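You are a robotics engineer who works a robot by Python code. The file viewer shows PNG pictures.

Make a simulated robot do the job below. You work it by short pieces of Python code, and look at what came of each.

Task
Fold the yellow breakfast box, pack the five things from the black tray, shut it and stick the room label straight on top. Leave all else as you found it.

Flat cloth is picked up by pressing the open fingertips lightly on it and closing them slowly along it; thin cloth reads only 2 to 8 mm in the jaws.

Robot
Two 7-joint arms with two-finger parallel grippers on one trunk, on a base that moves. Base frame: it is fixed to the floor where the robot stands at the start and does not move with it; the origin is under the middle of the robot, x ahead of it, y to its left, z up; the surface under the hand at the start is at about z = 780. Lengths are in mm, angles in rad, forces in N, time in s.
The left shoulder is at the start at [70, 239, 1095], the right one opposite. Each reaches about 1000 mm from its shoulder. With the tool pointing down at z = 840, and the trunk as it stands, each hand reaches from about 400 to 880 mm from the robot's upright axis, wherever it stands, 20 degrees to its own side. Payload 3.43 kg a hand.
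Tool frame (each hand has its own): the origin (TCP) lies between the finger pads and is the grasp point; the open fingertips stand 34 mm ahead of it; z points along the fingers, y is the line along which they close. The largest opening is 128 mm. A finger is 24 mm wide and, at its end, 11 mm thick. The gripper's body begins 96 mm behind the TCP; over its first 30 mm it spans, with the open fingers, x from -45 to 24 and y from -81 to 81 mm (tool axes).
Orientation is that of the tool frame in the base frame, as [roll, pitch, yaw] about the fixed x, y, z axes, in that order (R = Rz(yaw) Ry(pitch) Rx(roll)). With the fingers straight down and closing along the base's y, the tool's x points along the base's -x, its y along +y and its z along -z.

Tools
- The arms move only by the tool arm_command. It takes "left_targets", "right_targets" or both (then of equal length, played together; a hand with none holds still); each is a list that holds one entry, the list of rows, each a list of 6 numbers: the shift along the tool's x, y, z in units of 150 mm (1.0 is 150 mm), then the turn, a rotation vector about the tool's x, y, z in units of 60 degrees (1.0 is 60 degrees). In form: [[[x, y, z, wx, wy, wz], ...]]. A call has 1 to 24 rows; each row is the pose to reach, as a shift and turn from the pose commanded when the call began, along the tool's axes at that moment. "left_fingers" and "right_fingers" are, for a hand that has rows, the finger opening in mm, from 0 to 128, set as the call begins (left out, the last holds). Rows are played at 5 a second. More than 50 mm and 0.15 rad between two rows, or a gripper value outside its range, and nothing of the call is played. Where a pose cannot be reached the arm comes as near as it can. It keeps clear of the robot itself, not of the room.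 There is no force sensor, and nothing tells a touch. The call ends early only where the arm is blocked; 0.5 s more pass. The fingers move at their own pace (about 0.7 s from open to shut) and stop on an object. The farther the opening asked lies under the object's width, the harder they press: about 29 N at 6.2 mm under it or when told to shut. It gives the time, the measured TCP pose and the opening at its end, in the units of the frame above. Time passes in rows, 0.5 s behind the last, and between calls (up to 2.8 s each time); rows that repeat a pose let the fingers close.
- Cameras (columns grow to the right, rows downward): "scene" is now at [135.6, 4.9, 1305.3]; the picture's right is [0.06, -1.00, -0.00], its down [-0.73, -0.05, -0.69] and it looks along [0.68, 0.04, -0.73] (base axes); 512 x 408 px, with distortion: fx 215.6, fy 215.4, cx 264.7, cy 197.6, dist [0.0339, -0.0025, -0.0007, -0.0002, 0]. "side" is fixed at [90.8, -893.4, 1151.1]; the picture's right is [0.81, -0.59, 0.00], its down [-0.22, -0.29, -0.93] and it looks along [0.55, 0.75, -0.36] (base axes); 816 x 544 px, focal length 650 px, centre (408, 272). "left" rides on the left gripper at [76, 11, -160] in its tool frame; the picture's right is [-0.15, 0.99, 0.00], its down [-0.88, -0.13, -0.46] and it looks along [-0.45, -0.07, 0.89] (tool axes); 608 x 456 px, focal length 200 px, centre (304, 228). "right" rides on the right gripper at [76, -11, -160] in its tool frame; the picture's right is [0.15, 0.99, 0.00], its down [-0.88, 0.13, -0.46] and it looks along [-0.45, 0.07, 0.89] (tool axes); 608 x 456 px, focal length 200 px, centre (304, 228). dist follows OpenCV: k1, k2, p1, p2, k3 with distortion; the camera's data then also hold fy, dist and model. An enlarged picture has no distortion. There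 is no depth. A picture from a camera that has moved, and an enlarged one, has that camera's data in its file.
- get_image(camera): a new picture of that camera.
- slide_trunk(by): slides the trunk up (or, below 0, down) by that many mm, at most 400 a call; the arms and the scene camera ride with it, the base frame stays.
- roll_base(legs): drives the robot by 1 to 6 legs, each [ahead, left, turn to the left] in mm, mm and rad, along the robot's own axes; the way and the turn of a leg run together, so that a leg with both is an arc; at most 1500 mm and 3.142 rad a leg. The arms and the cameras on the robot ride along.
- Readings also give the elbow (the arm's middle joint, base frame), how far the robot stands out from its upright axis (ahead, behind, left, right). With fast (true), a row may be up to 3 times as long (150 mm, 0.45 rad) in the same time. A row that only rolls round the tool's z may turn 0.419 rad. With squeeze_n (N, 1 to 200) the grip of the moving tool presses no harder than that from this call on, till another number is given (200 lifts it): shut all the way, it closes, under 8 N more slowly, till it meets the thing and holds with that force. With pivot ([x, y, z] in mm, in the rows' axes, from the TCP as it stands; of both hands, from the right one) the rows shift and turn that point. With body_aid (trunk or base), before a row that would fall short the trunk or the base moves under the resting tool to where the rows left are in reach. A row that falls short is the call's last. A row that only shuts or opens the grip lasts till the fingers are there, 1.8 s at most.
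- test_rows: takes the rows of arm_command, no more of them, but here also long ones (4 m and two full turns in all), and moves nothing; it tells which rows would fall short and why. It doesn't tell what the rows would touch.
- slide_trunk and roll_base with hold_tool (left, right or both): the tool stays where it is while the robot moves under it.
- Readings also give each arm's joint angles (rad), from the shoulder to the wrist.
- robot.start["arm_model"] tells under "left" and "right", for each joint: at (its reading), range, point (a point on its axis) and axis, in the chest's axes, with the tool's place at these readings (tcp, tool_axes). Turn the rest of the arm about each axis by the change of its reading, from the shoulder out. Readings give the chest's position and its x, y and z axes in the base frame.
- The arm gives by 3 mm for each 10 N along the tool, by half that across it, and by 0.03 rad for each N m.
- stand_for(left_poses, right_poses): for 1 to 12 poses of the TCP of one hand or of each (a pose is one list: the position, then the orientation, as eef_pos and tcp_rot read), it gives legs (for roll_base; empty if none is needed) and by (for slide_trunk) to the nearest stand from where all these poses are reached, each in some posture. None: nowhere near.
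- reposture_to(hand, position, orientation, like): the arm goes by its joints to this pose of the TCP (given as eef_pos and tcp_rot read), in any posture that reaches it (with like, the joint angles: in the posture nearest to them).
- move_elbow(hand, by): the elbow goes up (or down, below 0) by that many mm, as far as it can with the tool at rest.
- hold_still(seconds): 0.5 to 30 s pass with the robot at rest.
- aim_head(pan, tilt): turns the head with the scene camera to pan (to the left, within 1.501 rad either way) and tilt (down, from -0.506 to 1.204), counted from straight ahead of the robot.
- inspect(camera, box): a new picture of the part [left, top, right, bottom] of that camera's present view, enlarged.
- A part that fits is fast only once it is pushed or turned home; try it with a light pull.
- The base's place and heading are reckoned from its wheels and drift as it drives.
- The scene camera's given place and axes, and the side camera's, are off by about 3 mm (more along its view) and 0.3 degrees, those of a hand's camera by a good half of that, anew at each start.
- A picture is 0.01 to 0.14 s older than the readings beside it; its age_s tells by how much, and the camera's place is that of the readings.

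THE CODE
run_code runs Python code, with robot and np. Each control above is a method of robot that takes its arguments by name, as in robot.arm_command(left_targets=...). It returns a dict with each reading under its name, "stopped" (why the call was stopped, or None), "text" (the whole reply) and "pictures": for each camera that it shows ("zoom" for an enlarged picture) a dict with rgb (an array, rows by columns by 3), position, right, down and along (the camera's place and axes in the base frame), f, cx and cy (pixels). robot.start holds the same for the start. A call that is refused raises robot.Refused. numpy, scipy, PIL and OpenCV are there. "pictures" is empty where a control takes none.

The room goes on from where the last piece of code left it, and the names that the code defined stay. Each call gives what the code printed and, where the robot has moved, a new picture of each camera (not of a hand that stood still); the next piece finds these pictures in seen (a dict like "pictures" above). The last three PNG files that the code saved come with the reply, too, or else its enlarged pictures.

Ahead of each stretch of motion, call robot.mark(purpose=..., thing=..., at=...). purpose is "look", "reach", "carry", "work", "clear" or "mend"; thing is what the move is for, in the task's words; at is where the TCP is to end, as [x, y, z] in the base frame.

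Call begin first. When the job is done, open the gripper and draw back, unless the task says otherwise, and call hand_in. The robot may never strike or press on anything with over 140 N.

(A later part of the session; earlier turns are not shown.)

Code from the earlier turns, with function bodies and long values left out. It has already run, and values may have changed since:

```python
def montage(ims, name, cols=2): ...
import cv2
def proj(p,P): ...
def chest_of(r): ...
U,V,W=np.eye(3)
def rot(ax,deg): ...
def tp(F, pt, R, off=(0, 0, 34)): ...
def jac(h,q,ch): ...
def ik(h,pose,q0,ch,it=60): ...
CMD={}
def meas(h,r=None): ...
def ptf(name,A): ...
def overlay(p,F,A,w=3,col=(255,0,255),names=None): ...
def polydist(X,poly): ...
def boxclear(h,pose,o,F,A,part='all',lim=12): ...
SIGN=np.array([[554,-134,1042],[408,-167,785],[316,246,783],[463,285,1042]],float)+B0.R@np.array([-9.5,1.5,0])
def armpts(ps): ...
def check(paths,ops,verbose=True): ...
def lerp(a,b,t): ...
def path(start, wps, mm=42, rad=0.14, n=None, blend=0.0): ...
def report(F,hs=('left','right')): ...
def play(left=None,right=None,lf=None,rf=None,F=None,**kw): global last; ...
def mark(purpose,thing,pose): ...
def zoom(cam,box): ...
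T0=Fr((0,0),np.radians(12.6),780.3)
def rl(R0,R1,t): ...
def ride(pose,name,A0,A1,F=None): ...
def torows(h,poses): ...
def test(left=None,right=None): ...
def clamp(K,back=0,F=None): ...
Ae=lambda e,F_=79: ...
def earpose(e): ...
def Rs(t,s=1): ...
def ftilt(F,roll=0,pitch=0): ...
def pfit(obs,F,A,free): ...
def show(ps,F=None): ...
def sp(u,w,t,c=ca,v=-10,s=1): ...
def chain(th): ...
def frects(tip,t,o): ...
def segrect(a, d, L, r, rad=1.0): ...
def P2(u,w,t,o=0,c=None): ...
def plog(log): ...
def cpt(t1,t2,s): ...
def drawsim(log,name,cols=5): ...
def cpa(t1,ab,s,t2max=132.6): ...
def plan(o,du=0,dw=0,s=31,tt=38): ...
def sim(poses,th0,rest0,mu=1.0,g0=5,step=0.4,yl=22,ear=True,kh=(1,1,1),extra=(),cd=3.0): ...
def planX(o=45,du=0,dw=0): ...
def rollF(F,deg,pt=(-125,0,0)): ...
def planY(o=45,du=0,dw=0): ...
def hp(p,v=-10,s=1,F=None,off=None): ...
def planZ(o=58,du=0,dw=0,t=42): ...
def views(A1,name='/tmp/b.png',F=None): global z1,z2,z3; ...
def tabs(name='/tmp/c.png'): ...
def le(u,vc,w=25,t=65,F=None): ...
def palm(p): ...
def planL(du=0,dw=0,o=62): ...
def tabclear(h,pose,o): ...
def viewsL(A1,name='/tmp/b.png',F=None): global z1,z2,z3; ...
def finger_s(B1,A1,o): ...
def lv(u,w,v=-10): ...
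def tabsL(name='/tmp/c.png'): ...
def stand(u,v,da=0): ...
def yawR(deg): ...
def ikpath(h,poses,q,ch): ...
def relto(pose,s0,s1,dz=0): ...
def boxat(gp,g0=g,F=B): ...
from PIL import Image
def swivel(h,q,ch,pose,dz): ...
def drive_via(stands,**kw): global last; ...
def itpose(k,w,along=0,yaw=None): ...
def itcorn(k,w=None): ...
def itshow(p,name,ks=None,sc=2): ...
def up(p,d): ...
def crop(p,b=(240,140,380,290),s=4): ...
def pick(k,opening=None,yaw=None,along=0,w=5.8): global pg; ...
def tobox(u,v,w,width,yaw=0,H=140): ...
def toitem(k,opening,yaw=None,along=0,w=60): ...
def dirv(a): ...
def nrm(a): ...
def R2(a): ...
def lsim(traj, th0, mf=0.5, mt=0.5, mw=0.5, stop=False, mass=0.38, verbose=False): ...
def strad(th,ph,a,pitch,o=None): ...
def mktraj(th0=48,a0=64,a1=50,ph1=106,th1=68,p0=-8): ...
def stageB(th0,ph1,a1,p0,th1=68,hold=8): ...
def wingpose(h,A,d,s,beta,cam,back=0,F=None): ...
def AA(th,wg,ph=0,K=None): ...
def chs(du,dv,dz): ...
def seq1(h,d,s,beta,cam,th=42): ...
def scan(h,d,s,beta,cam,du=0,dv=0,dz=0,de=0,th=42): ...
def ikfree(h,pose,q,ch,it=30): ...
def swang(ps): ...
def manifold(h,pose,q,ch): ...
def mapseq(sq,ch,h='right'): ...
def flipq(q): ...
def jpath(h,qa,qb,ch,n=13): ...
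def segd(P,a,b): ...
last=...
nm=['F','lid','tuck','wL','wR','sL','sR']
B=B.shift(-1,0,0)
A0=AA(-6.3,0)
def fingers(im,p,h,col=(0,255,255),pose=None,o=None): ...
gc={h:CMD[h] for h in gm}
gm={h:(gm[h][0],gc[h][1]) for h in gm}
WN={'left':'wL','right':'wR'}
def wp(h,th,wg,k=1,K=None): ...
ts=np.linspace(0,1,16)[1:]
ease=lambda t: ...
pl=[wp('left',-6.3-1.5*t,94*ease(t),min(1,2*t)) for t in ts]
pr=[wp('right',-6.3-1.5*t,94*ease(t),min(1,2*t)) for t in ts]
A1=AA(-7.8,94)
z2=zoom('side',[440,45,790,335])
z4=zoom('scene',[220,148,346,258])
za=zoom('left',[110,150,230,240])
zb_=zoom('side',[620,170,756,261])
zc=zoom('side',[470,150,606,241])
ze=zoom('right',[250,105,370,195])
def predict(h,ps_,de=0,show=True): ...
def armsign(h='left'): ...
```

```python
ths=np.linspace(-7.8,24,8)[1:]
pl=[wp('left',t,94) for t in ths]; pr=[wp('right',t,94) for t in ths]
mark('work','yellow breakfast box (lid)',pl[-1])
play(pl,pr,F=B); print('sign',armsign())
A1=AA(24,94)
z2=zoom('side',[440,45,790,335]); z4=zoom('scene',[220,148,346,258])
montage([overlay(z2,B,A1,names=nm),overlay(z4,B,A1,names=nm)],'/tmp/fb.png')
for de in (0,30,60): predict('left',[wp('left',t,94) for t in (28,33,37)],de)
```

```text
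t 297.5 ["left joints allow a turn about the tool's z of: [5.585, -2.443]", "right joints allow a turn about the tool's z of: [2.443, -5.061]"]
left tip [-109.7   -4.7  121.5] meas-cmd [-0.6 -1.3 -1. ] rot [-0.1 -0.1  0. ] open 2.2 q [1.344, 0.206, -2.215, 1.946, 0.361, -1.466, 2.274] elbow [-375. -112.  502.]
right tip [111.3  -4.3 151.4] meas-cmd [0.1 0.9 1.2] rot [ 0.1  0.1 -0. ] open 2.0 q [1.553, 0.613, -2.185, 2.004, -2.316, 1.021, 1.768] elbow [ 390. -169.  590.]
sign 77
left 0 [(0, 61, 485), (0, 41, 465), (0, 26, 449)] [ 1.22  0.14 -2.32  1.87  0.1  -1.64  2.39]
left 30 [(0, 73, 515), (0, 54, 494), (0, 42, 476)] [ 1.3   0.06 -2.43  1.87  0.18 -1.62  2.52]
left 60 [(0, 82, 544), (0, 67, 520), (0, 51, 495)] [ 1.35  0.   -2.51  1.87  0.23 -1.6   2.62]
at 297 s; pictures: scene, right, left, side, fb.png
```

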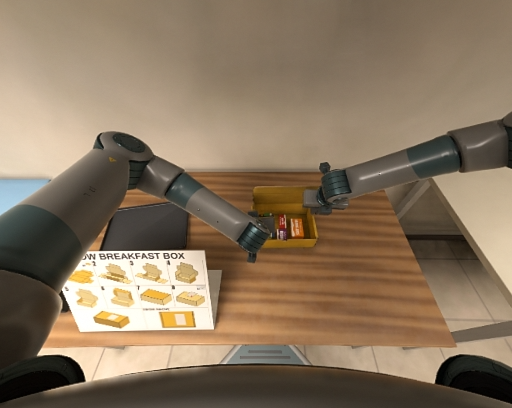

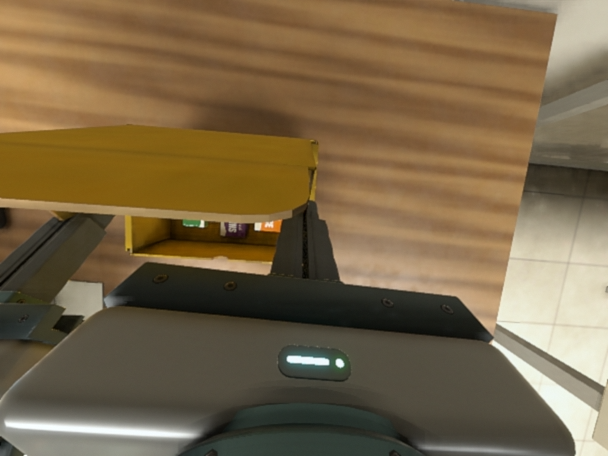

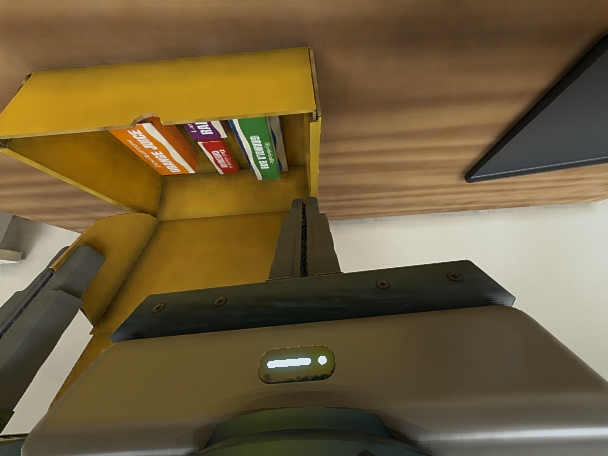

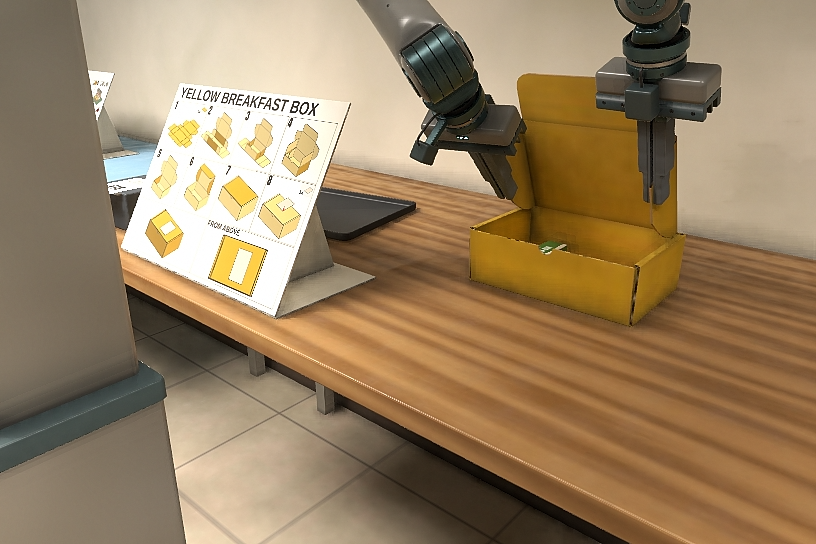

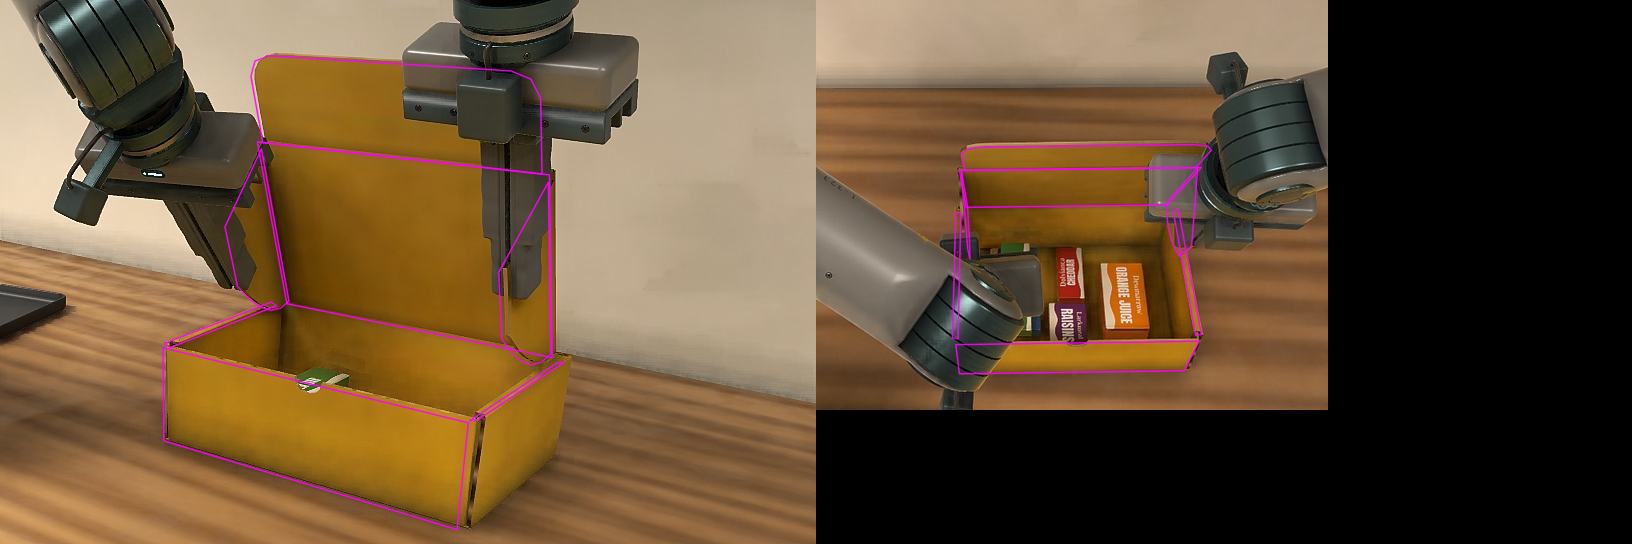

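```python
last=robot.move_elbow(hand='left',by=60); print(last['stopped'],armsign()); report(B)
ths=np.linspace(24,36.5,5)[1:]; wg=np.linspace(94,92.5,5)[1:]
pl=[wp('left',t,w) for t,w in zip(ths,wg)]; pr=[wp('right',t,w) for t,w in zip(ths,wg)]
mark('work','yellow breakfast box (lid)',pl[-1])
play(pl,pr,F=B); print('sign',armsign())
A1=AA(36.5,92.5)
z2=zoom('side',[440,45,790,335]); z4=zoom('scene',[220,148,346,258])
montage([overlay(z2,B,A1,names=nm),overlay(z4,B,A1,names=nm)],'/tmp/fb.png')
```

```text
None 95
left tip [-108.7   -4.7  121.5] meas-cmd [ 0.4 -1.4 -1. ] rot [-0.1 -0.1  0.2] open 2.1 q [1.515, 0.047, -2.449, 1.951, 0.459, -1.356, 2.538] elbow [-313.  -94.  564.]
right tip [111.2  -4.5 151.2] meas-cmd [-0.1  0.7  1. ] rot [ 0.2 -0.1 -0.1] open 2.0 q [1.559, 0.614, -2.183, 2.009, -2.313, 1.026, 1.77] elbow [ 391. -166.  591.]
t 300.0 ["left joints allow a turn about the tool's z of: [5.585, -2.443]", "right joints allow a turn about the tool's z of: [1.92, -5.236]"]
left tip [-112.7  -12.6  100.5] meas-cmd [-1.9 -2.6 -1.2] rot [-0.2  0.1 -0.2] open 2.1 q [1.325, 0.061, -2.452, 1.902, 0.188, -1.616, 2.522] elbow [-320. -110.  486.]
right tip [114.1 -16.7 129.8] meas-cmd [1.5 1.2 1.4] rot [0.  0.1 0.3] open 2.0 q [1.382, 0.66, -2.147, 2.108, -2.745, 1.189, 1.929] elbow [ 406. -187.  529.]
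sign 43
at 300 s; pictures: scene, right, left, side, fb.png
```

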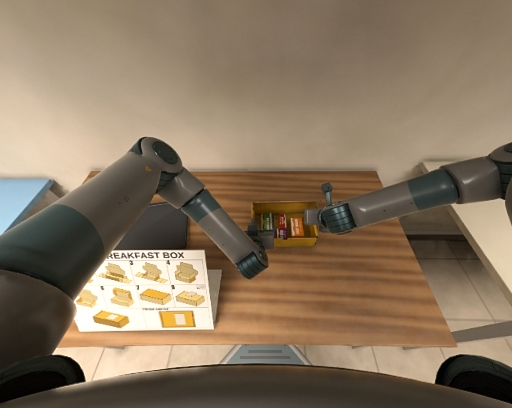

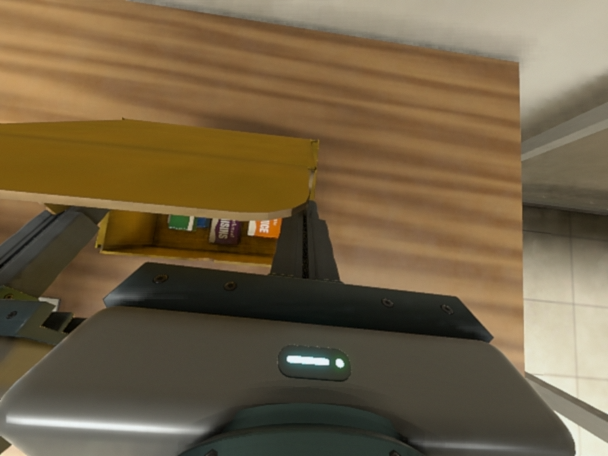

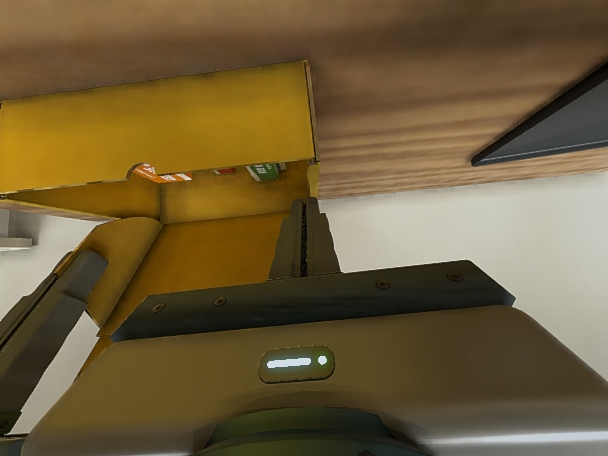

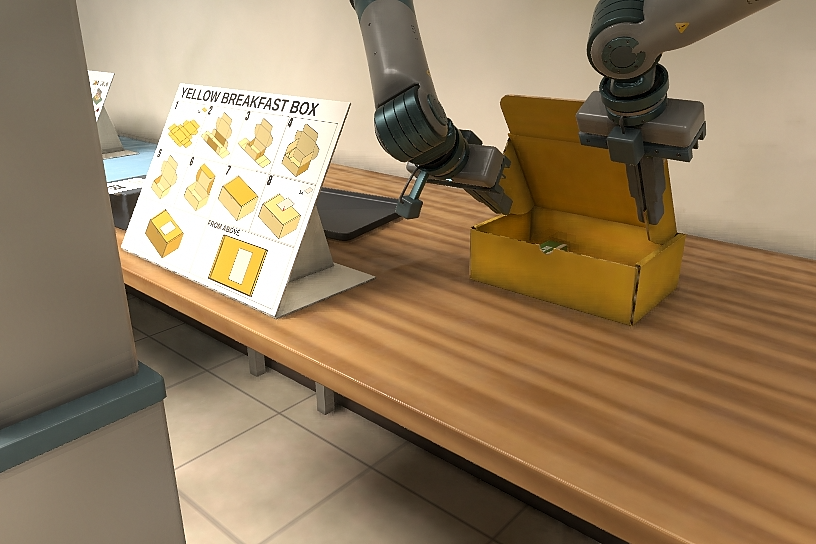

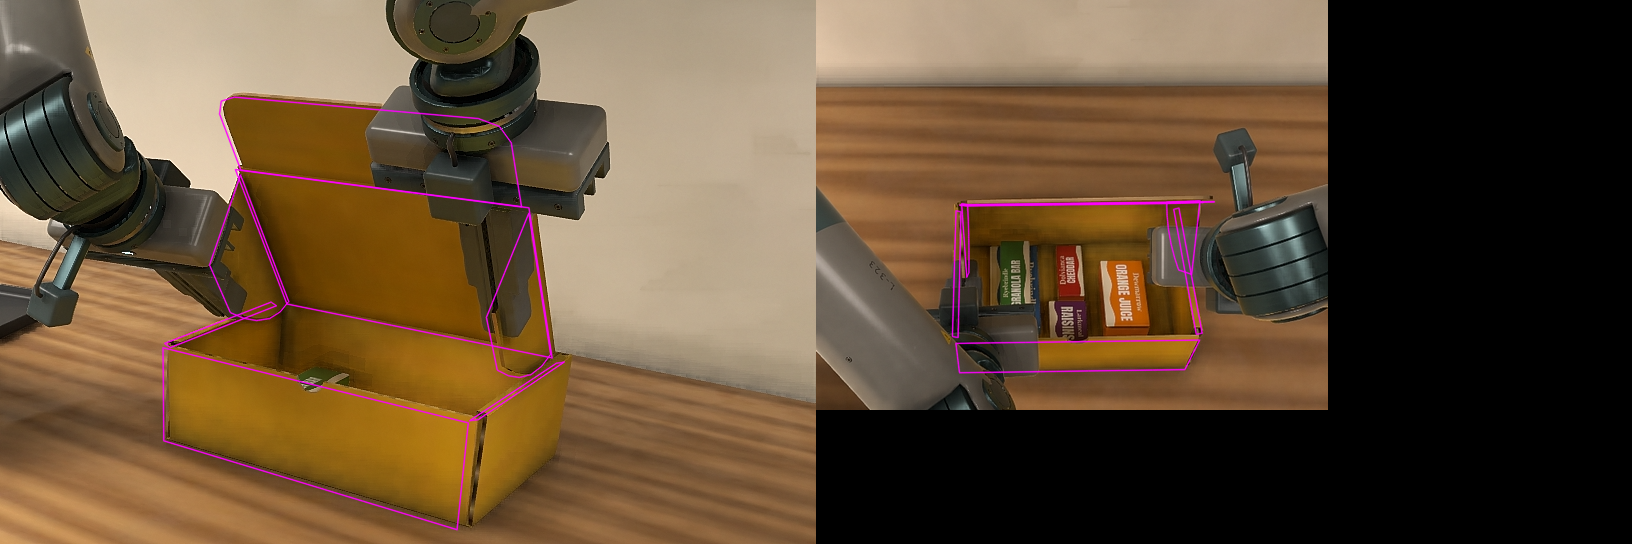

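```python
zb_=zoom('side',[590,175,726,266]); za=zoom('left',[60,180,200,285]); zc=zoom('side',[450,165,586,256])
montage([zc['rgb'],zb_['rgb']],'/tmp/fb.png'); Image.fromarray(za['rgb']).save('/tmp/fa.png')
Image.fromarray(z2['rgb']).save('/tmp/fc.png')
```

```text
at 300 s; pictures: fb.png, fa.png, fc.png
```

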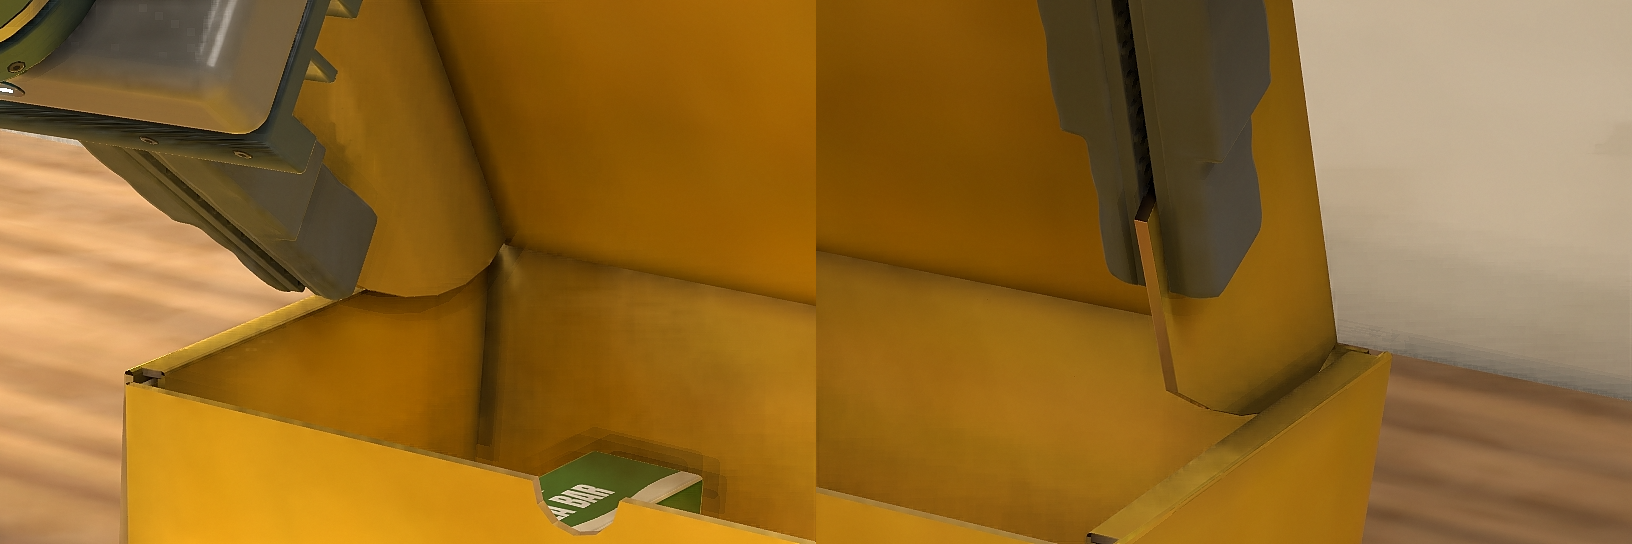

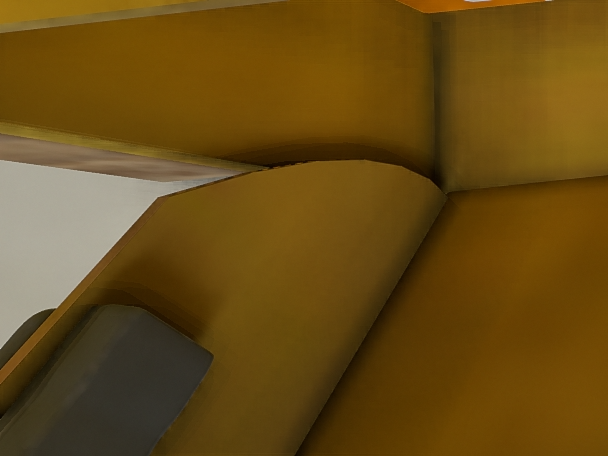

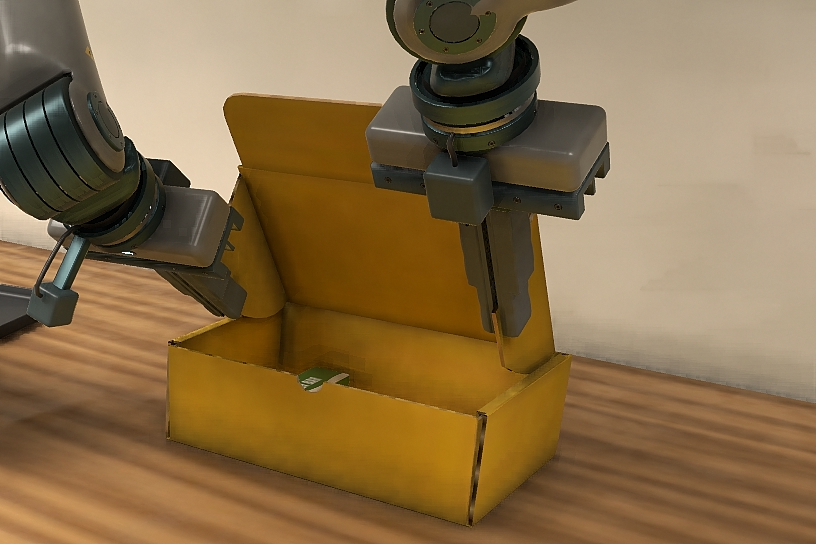

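```python
B1=B.shift(0,4,0); A1=AA(35.5,92,K=88.5)
montage([overlay(z2,B1,A1,names=nm),overlay(z4,B1,A1,names=nm)],'/tmp/fb.png')
def sp(F,Aa,a,pitch,o=None,u=10,gap=0):
    # straddle pose: the front finger's inner tip edge on the tuck at a; o=None: opening at which the rear finger meets the lid
    Rt,tt=ptf('tuck',Aa); Rl,tl=ptf('lid',Aa)
    R=rot(U,pitch)@yawR(-90); ex=R[:,1]; nt=-Rt[:,2]; nl=-Rl[:,2]
    P=Rt@np.array([u,323+a,0.])+tt+gap*nt
    if o is None: o=-((P-(Rl@np.array([0,200,0.])+tl))@nl)/(ex@nl)
    lift=max(0,11*(ex@nt))   # the outer edge touches first on a rising tuck
    return tp(F,P+nt*lift+ex*o/2,R),o
print(yawR(-90)[:,1])
TH=35.5; P0=-18
def At(ph,th=None): return AA(TH if th is None else th,91,ph,K=88.5)
_,O=sp(B1,At(106),50,P0); print('opening',O)
pre=sp(B1,At(0),62,P0,O,gap=16)[0]
r0=CMD['right']; Rb=B.R.T@r0[1]
def backp(p,d): return (p[0]-p[1][:,2]*d,p[1])
w1=backp(r0,40); w2=tp(B,(135,-85,205),B.R.T@lerp(r0,pre,0.18)[1]); w3=tp(B,(110,-70,300),B.R.T@lerp(r0,pre,0.55)[1]); w4=(pre[0]+np.array([0,0,22])+B.R@np.array([25,-5,0]),lerp(r0,pre,0.92)[1])
pr=[r0]+path(r0,[(w1,22),(w2,35),w3,w4,(pre,20)],mm=40,rad=0.145,blend=0.7)
check({'right':pr},{'right':O}); predict('right',pr)
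print([(i,b) for i,b in enumerate(boxclear('right',p,O,B1,A1,lim=18) for p in pr) if b])
print([ B.inv(p[0]+34*p[1][:,2]).round().astype(int).tolist() for p in pr])
```

```text
[-0.  1.  0.]
opening 84.01921033252806
check 16 rows {'hh': 58.8, 'arm': 110.0, 'sign': 42.0, 'ik': 0.1} {'left': array([ 1.32,  0.06, -2.45,  1.89,  0.19, -1.6 ,  2.52]), 'right': array([ 1.74,  0.22, -2.17,  1.29, -0.96,  1.3 , -0.75])}
right 0 [(0, 319, 527), (0, 323, 536), (0, 337, 552), (0, 364, 579), (0, 393, 611), (0, 412, 646), (0, 427, 683), (0, 442, 720), (0, 457, 752), (0, 462, 762), (0, 458, 753), (0, 453, 736), (0, 450, 718), (0, 447, 700), (0, 438, 682), (0, 424, 666)] [ 1.74  0.22 -2.17  1.29 -0.96  1.3  -0.75]
[(15, {'tuck': 16.0})]
[[113, -18, 128], [113, -30, 147], [116, -44, 165], [124, -63, 184], [131, -79, 204], [129, -82, 224], [124, -78, 244], [118, -75, 265], [113, -72, 285], [103, -63, 296], [87, -46, 296], [71, -27, 292], [54, -9, 289], [38, 8, 285], [24, 17, 277], [10, 19, 264]]
at 300 s; pictures: fb.png
```

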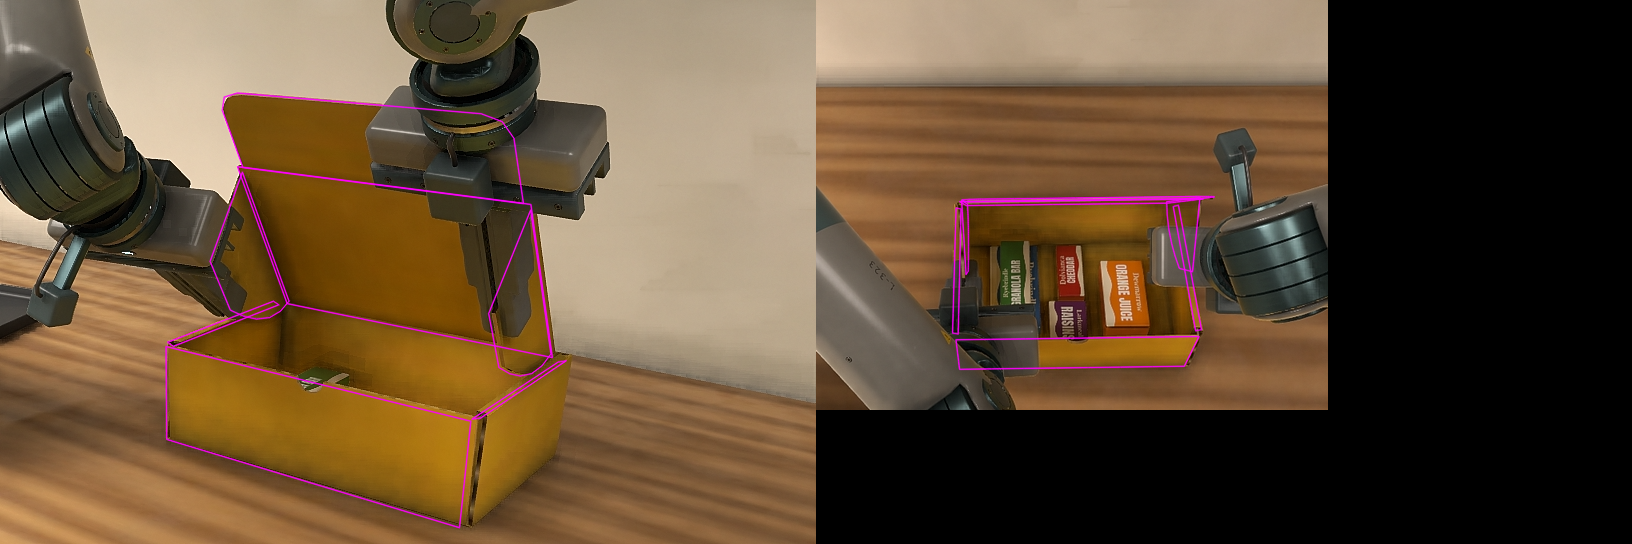

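```python
B=B1
pre=sp(B,At(0),62,P0,O,gap=24)[0]
w4=(pre[0]+np.array([0,0,18])+B.R@np.array([25,-5,0]),lerp(r0,pre,0.92)[1]); w3=up(w3,8)
pr=[r0]+path(r0,[(w1,22),(w2,35),w3,w4,(pre,20)],mm=40,rad=0.145,blend=0.7)
mark('reach','yellow breakfast box (tuck flap)',pre)
play(right=pr,rf=O,F=B); report(B,['left']); print('sign',armsign())
z2=zoom('side',[440,45,790,335]); z4=zoom('scene',[220,148,346,258])
montage([overlay(z2,B,A1,names=nm),overlay(z4,B,A1,names=nm)],'/tmp/fb.png')
zr=zoom('right',[130,20,480,282]); montage([overlay(zr,B,A1,w=0,names=nm)],'/tmp/fa.png')
```

```text
t 304.3 ["right joints allow a turn about the tool's z of: [4.014, -2.269]"]
right tip [  8.5  21.9 268.7] meas-cmd [-1.5  0.8 -0.2] rot [-0.2 -0.   0.2] open 84.0 q [1.658, 0.264, -1.986, 1.274, -1.112, 1.419, -0.696] elbow [ 245. -111.  634.]
left tip [-112.8  -16.8  100.6] meas-cmd [-1.8 -2.8 -1.2] rot [-0.1  0.2  0. ] open 2.1 q [1.323, 0.059, -2.454, 1.901, 0.188, -1.62, 2.522] elbow [-320. -117.  482.]
sign 42
at 304 s; pictures: scene, right, side, fb.png, fa.png
```

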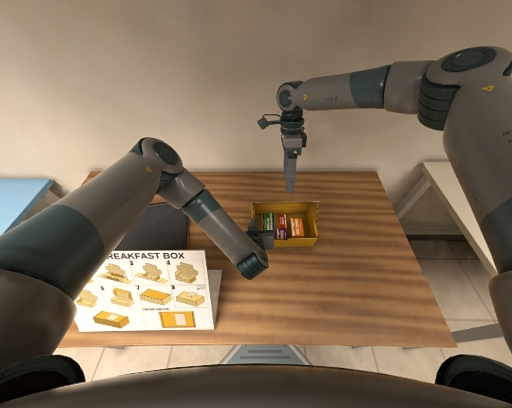

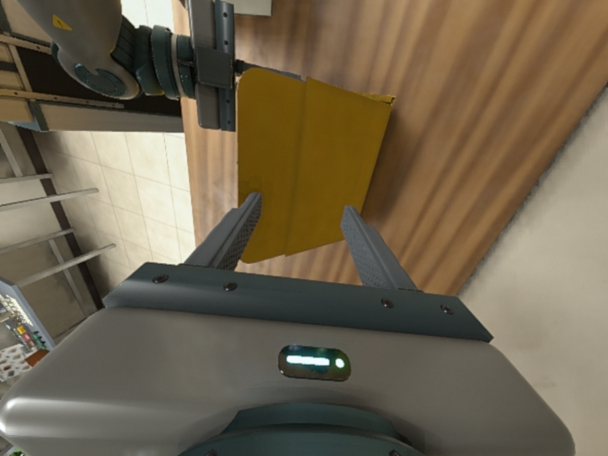

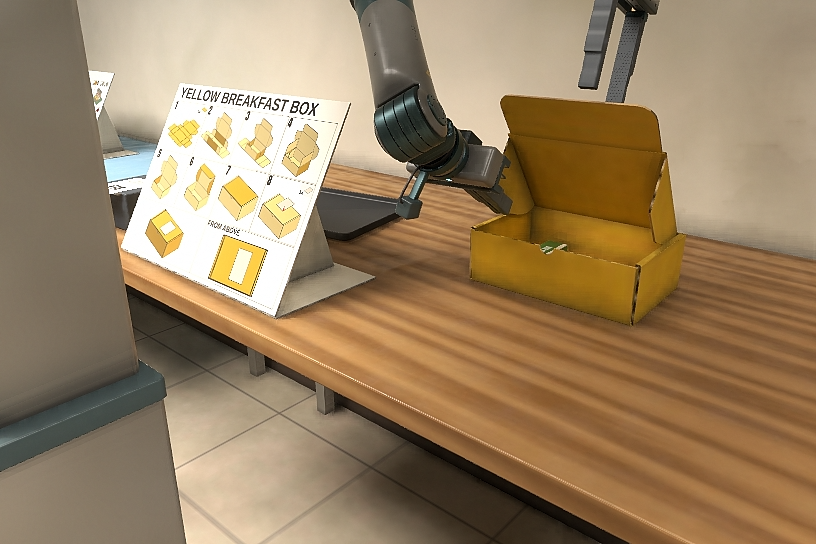

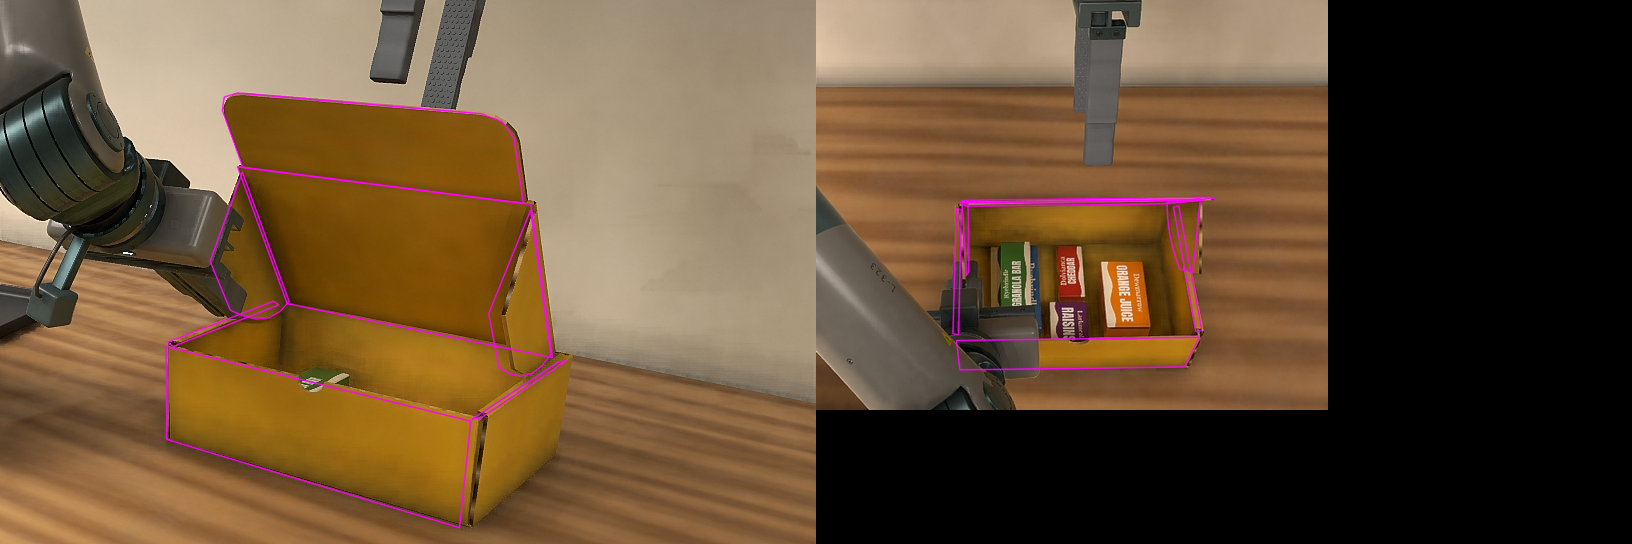

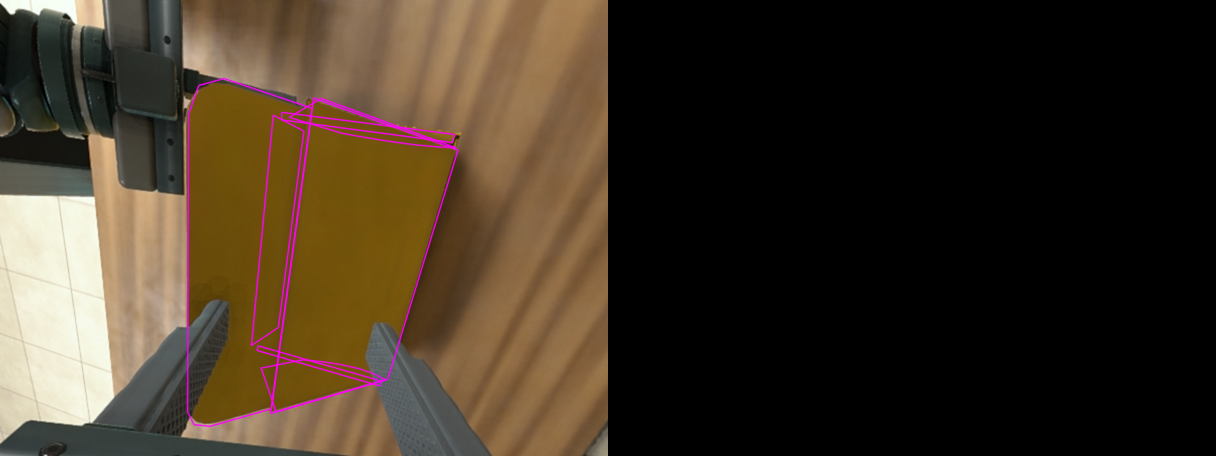

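```python
zb2=zoom('side',[590,175,726,266]); zs2=zoom('scene',[280,185,365,253]); zl3=zoom('left',[60,180,200,285])
montage([zb_['rgb'],zb2['rgb']],'/tmp/fb.png'); montage([za['rgb'],zl3['rgb']],'/tmp/fa.png'); Image.fromarray(cv2.resize(zs2['rgb'],None,fx=2,fy=2,interpolation=cv2.INTER_CUBIC)).save('/tmp/fc.png')
```

```text
at 304 s; pictures: fb.png, fa.png, fc.png
```

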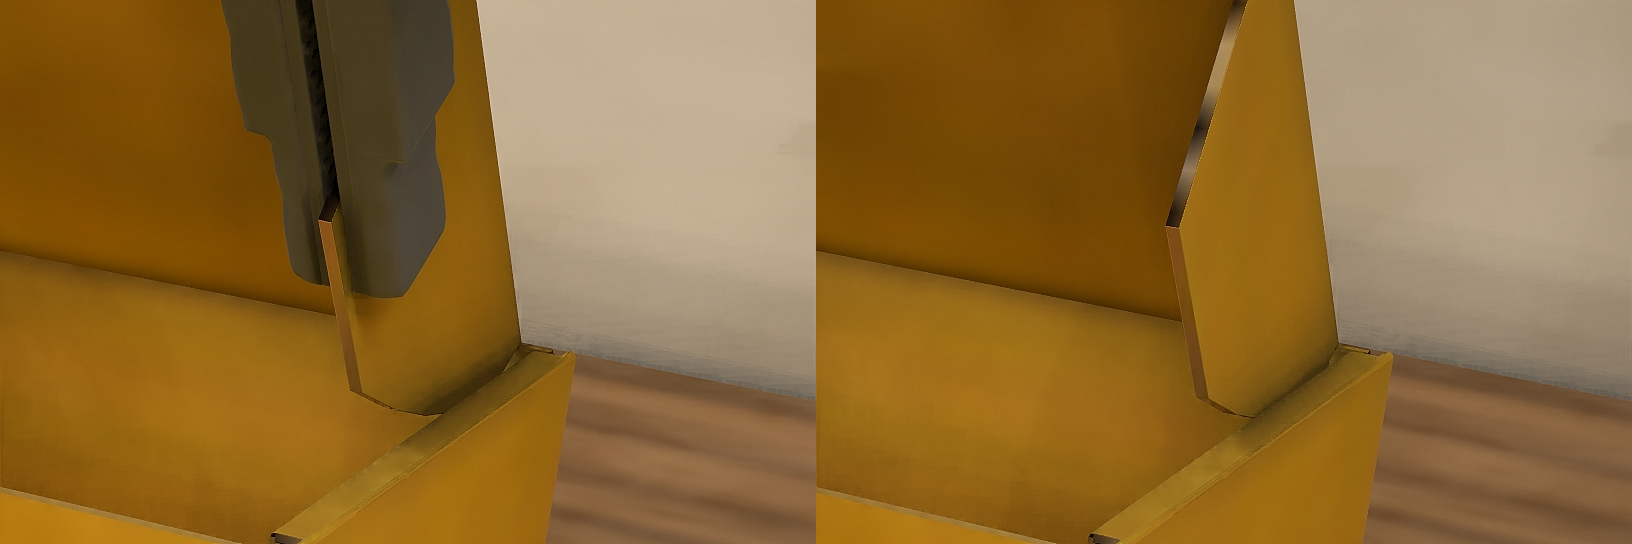

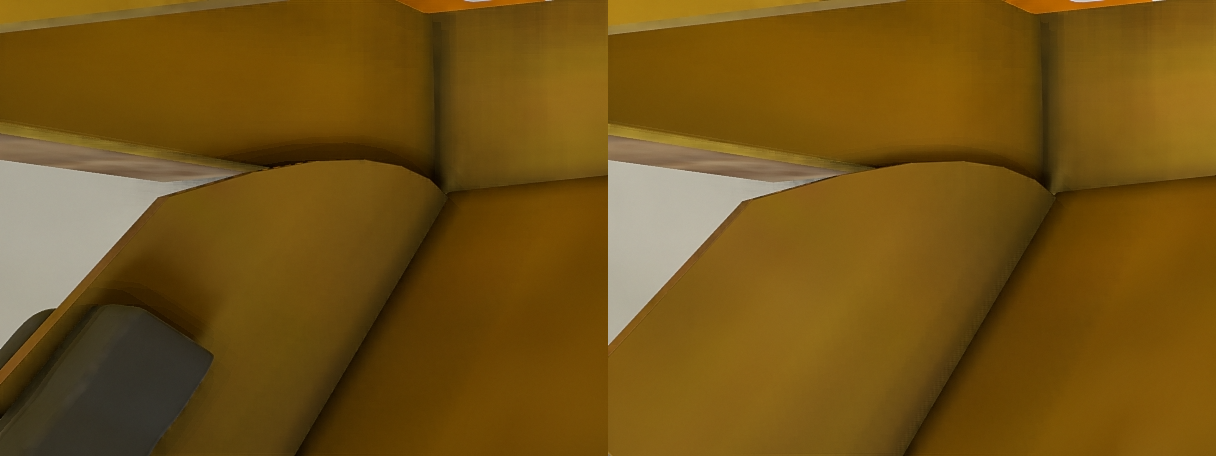

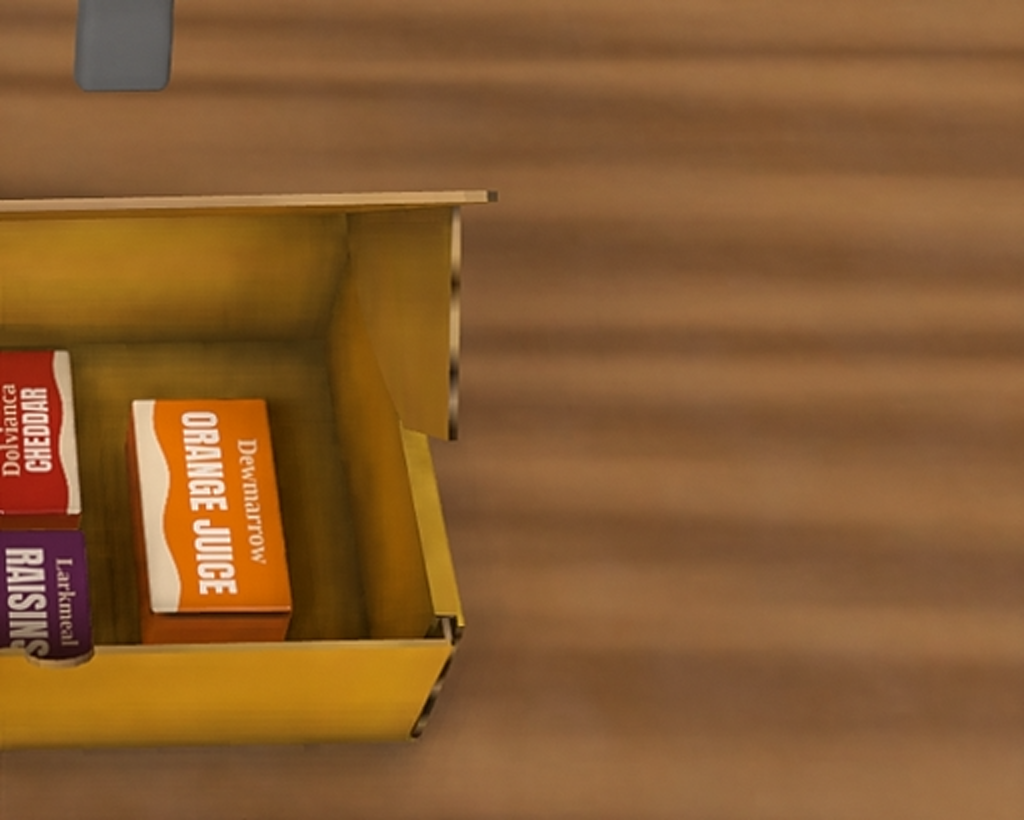

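```python
ml=meas('left')
print([(ph,boxclear('left',ml,2,B,At(ph),lim=30).get('tuck')) for ph in range(40,125,8)])
phs=np.arange(0,106.1,5.3)
def foldpath(phs,a0=62,a1=50,ph1=106):
    out=[]
    for ph in phs:
        a=a0+(a1-a0)*ph/ph1
        out.append(sp(B,At(ph),a,P0,O)[0])
    return out
fp=foldpath(phs)
print([ B.inv(p[0]+34*p[1][:,2]-p[1][:,1]*O/2)[1:].round(1).tolist() for p in fp])
print([boxclear('right',p,O,B,At(ph),lim=8) for p,ph in zip(fp,phs)])
check({'right':fp},{}); predict('right',fp[::4])
```

```text
[(40, 23.8), (48, 15.4), (56, 12.1), (64, 17.0), (72, 24.7), (80, 19.3), (88, 14.9), (96, 11.3), (104, 9.4), (112, 9.1), (120, 10.0)]
[[-38.2, 267.9], [-43.5, 263.9], [-48.2, 259.4], [-52.5, 254.5], [-56.2, 249.1], [-59.3, 243.4], [-61.7, 237.5], [-63.5, 231.4], [-64.4, 226.2], [-64.8, 220.9], [-64.7, 215.7], [-64.2, 210.6], [-63.1, 205.5], [-61.7, 200.7], [-59.8, 196.1], [-57.5, 191.7], [-54.8, 187.6], [-51.8, 183.8], [-48.5, 180.3], [-44.9, 177.2], [-41.1, 174.5]]
[{'tuck': -0.0}, {'tuck': -0.0}, {'tuck': -0.0}, {'tuck': 0.0}, {'tuck': 0.0}, {'tuck': 0.0}, {'tuck': -0.0}, {'tuck': 0.0}, {'tuck': -0.0}, {'lid': 7.6, 'tuck': 0.0}, {'lid': 4.7, 'tuck': -0.0}, {'lid': 2.1, 'tuck': 0.0}, {'lid': 0.1, 'tuck': -0.0}, {'lid': -1.5, 'tuck': -0.0}, {'lid': -0.5, 'tuck': -0.0}, {'lid': -1.2, 'tuck': -0.0}, {'lid': -1.4, 'tuck': -0.0}, {'lid': -1.1, 'tuck': -0.0}, {'lid': -0.5, 'tuck': -0.0}, {'lid': -1.5, 'tuck': -0.0}, {'lid': -0.0, 'tuck': -0.0}]
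check 21 rows {'hh': 34.3, 'arm': 146.0, 'sign': 42.1, 'ik': 0.1} {'left': array([ 1.32,  0.06, -2.45,  1.89,  0.19, -1.61,  2.52]), 'right': array([ 1.51,  0.25, -2.04,  1.25, -1.2 ,  1.28, -0.69])}
right 0 [(0, 411, 631), (0, 389, 623), (0, 372, 611), (0, 364, 597), (0, 361, 584), (0, 366, 572)] [ 1.51  0.25 -2.04  1.25 -1.2   1.28 -0.69]
at 304 s; pictures: none, as the robot has not moved
```

```python
def reargap(pose,Aa,o):
    Rl,tl=ptf('lid',Aa); P=B.inv(pose[0]+34*pose[1][:,2]+pose[1][:,1]*o/2)
    return (P-(Rl@np.array([0,200,0.])+tl))@(-Rl[:,2])
phs=np.r_[np.arange(0,90,6.),90,95,99,103,106]
pit=np.interp(phs,[0,30,55,80,92,100,106],[-18,-20,-27,-28,-25.5,-21.5,-18])
fp=[sp(B,At(ph),62-12*ph/106,p,O)[0] for ph,p in zip(phs,pit)]
print([round(reargap(p,At(ph),O),1) for p,ph in zip(fp,phs)])
pr=path(CMD['right'],[fp[0]],mm=10)+fp[1:]
w=check({'right':pr},{}); predict('right',pr[::4])
if min(reargap(p,At(ph),O) for p,ph in zip(fp,phs))>-0.5:
    k=len(pr)-len(fp)+12
    mark('work','yellow breakfast box (fold the tuck flap)',pr[-1])
    play(right=pr[:k],F=B); report(B,['left']); print(phs[11])
    z2=zoom('side',[440,45,790,335]); z4=zoom('scene',[220,148,346,258]); A2=At(phs[11])
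    montage([overlay(z2,B,A2,w=0,names=nm),overlay(z4,B,A2,w=0,names=nm)],'/tmp/fb.png')
```

```text
[np.float64(56.5), np.float64(48.6), np.float64(40.7), np.float64(33.1), np.float64(25.7), np.float64(18.8), np.float64(11.2), np.float64(4.8), np.float64(-1.2), np.float64(-6.7), np.float64(-10.0), np.float64(-12.5), np.float64(-14.3), np.float64(-15.6), np.float64(-15.0), np.float64(-13.1), np.float64(-10.0), np.float64(-6.8), np.float64(-3.0), np.float64(-0.0)]
check 22 rows {'hh': 34.9, 'arm': 146.2, 'sign': 42.1, 'ik': 0.1} {'left': array([ 1.32,  0.06, -2.45,  1.89,  0.19, -1.61,  2.52]), 'right': array([ 1.51,  0.25, -2.05,  1.25, -1.2 ,  1.27, -0.69])}
right 0 [(0, 424, 633), (0, 399, 625), (0, 382, 604), (0, 380, 573), (0, 379, 557), (0, 368, 569)] [ 1.5   0.24 -2.04  1.23 -1.17  1.3  -0.72]
at 304 s; pictures: none, as the robot has not moved
```

```python
pit=np.interp(phs,[0,30,55,80,92,100,106],[-18,-15,-11,-10,-12.5,-15.3,-18])
fp=[sp(B,At(ph),62-12*ph/106,p,O)[0] for ph,p in zip(phs,pit)]
gaps=[round(float(reargap(p,At(ph),O)),1) for p,ph in zip(fp,phs)]; print(gaps)
pr=path(CMD['right'],[fp[0]],mm=10)+fp[1:]
w=check({'right':pr},{})
if min(gaps)>-0.5 and w['hh']>20:
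    k=len(pr)-len(fp)+12
    mark('work','yellow breakfast box (fold the tuck flap)',pr[-1])
    play(right=pr[:k],F=B); report(B,['left']); print(phs[11])
    z2=zoom('side',[440,45,790,335]); z4=zoom('scene',[220,148,346,258]); A2=At(phs[11])
    montage([overlay(z2,B,A2,w=0,names=nm),overlay(z4,B,A2,w=0,names=nm)],'/tmp/fb.png')
```

```text
[56.5, 49.9, 43.4, 37.1, 31.1, 25.5, 20.9, 16.9, 14.1, 11.8, 9.5, 7.6, 6.3, 5.6, 4.5, 3.4, 2.4, 1.6, 0.7, -0.0]
check 22 rows {'hh': 34.1, 'arm': 130.7, 'sign': 42.1, 'ik': 0.1} {'left': array([ 1.32,  0.06, -2.45,  1.89,  0.19, -1.61,  2.52]), 'right': array([ 1.51,  0.25, -2.04,  1.25, -1.2 ,  1.28, -0.69])}
t 307.5 ["right joints allow a turn about the tool's z of: [3.665, -2.443]"]
right tip [  9.6 -23.9 197. ] meas-cmd [-0.3 -2.2  1.2] rot [-0.8  0.2 -0.1] open 85.0 q [1.623, 0.323, -2.077, 1.548, -1.307, 1.164, -0.476] elbow [ 272. -119.  621.]
left tip [-112.6  -16.4  100.4] meas-cmd [-1.7 -2.4 -1.4] rot [-0.1  0.1  0. ] open 2.1 q [1.319, 0.059, -2.454, 1.895, 0.187, -1.616, 2.522] elbow [-320. -117.  482.]
66.0
at 308 s; pictures: scene, right, side, fb.png
```

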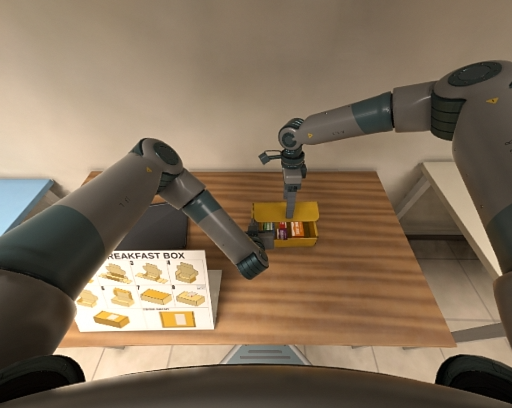

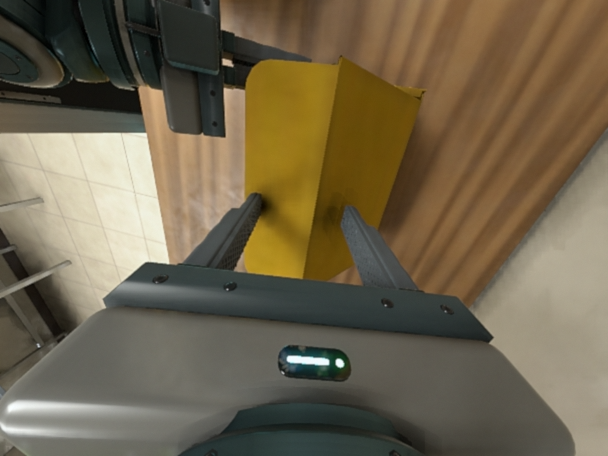

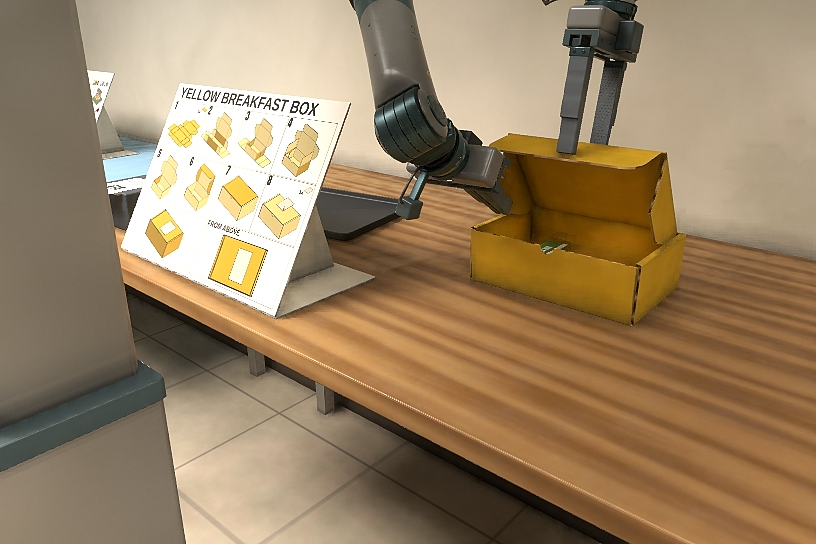

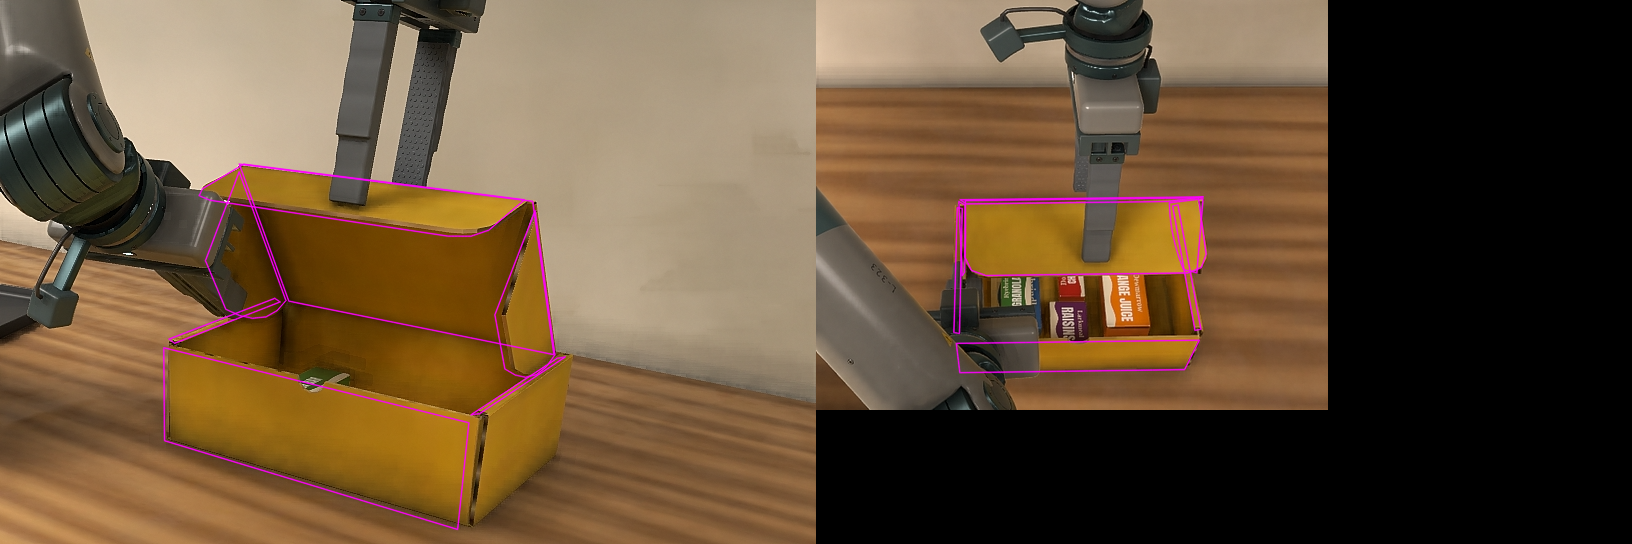

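```python
rest=pr[k:]
rest=[(p[0]+B.R@np.array([0,2.0,-0.5])*min(1,(i+1)/5),p[1]) for i,p in enumerate(rest)]
play(right=rest,F=B); report(B,['left'])
z2=zoom('side',[440,45,790,335]); z4=zoom('scene',[220,148,346,258]); A2=At(106)
montage([fingers(overlay(z2,B,A2,w=0,names=nm),z2,'right'),overlay(z4,B,A2,w=0,names=nm)],'/tmp/fb.png')
zr=zoom('right',[130,20,480,282]); montage([overlay(zr,B,A2,w=0,names=nm)],'/tmp/fa.png')
print(reargap(meas('right'),A2,last['right_opening']))
```

```text
t 310.0 ["right joints allow a turn about the tool's z of: [3.84, -2.269]"]
right tip [  9.9  -0.  162.4] meas-cmd [ 0.  -0.8  1.3] rot [-0.2  0.3  0.1] open 85.0 q [1.513, 0.251, -2.042, 1.267, -1.201, 1.276, -0.688] elbow [ 243. -114.  576.]
left tip [-112.1  -15.3  101.9] meas-cmd [-0.9 -1.4 -0. ] rot [0.1 0.6 0.3] open 2.3 q [1.318, 0.054, -2.452, 1.89, 0.195, -1.627, 2.519] elbow [-316. -116.  484.]
1.586103752063125
at 310 s; pictures: scene, right, side, fb.png, fa.png
```

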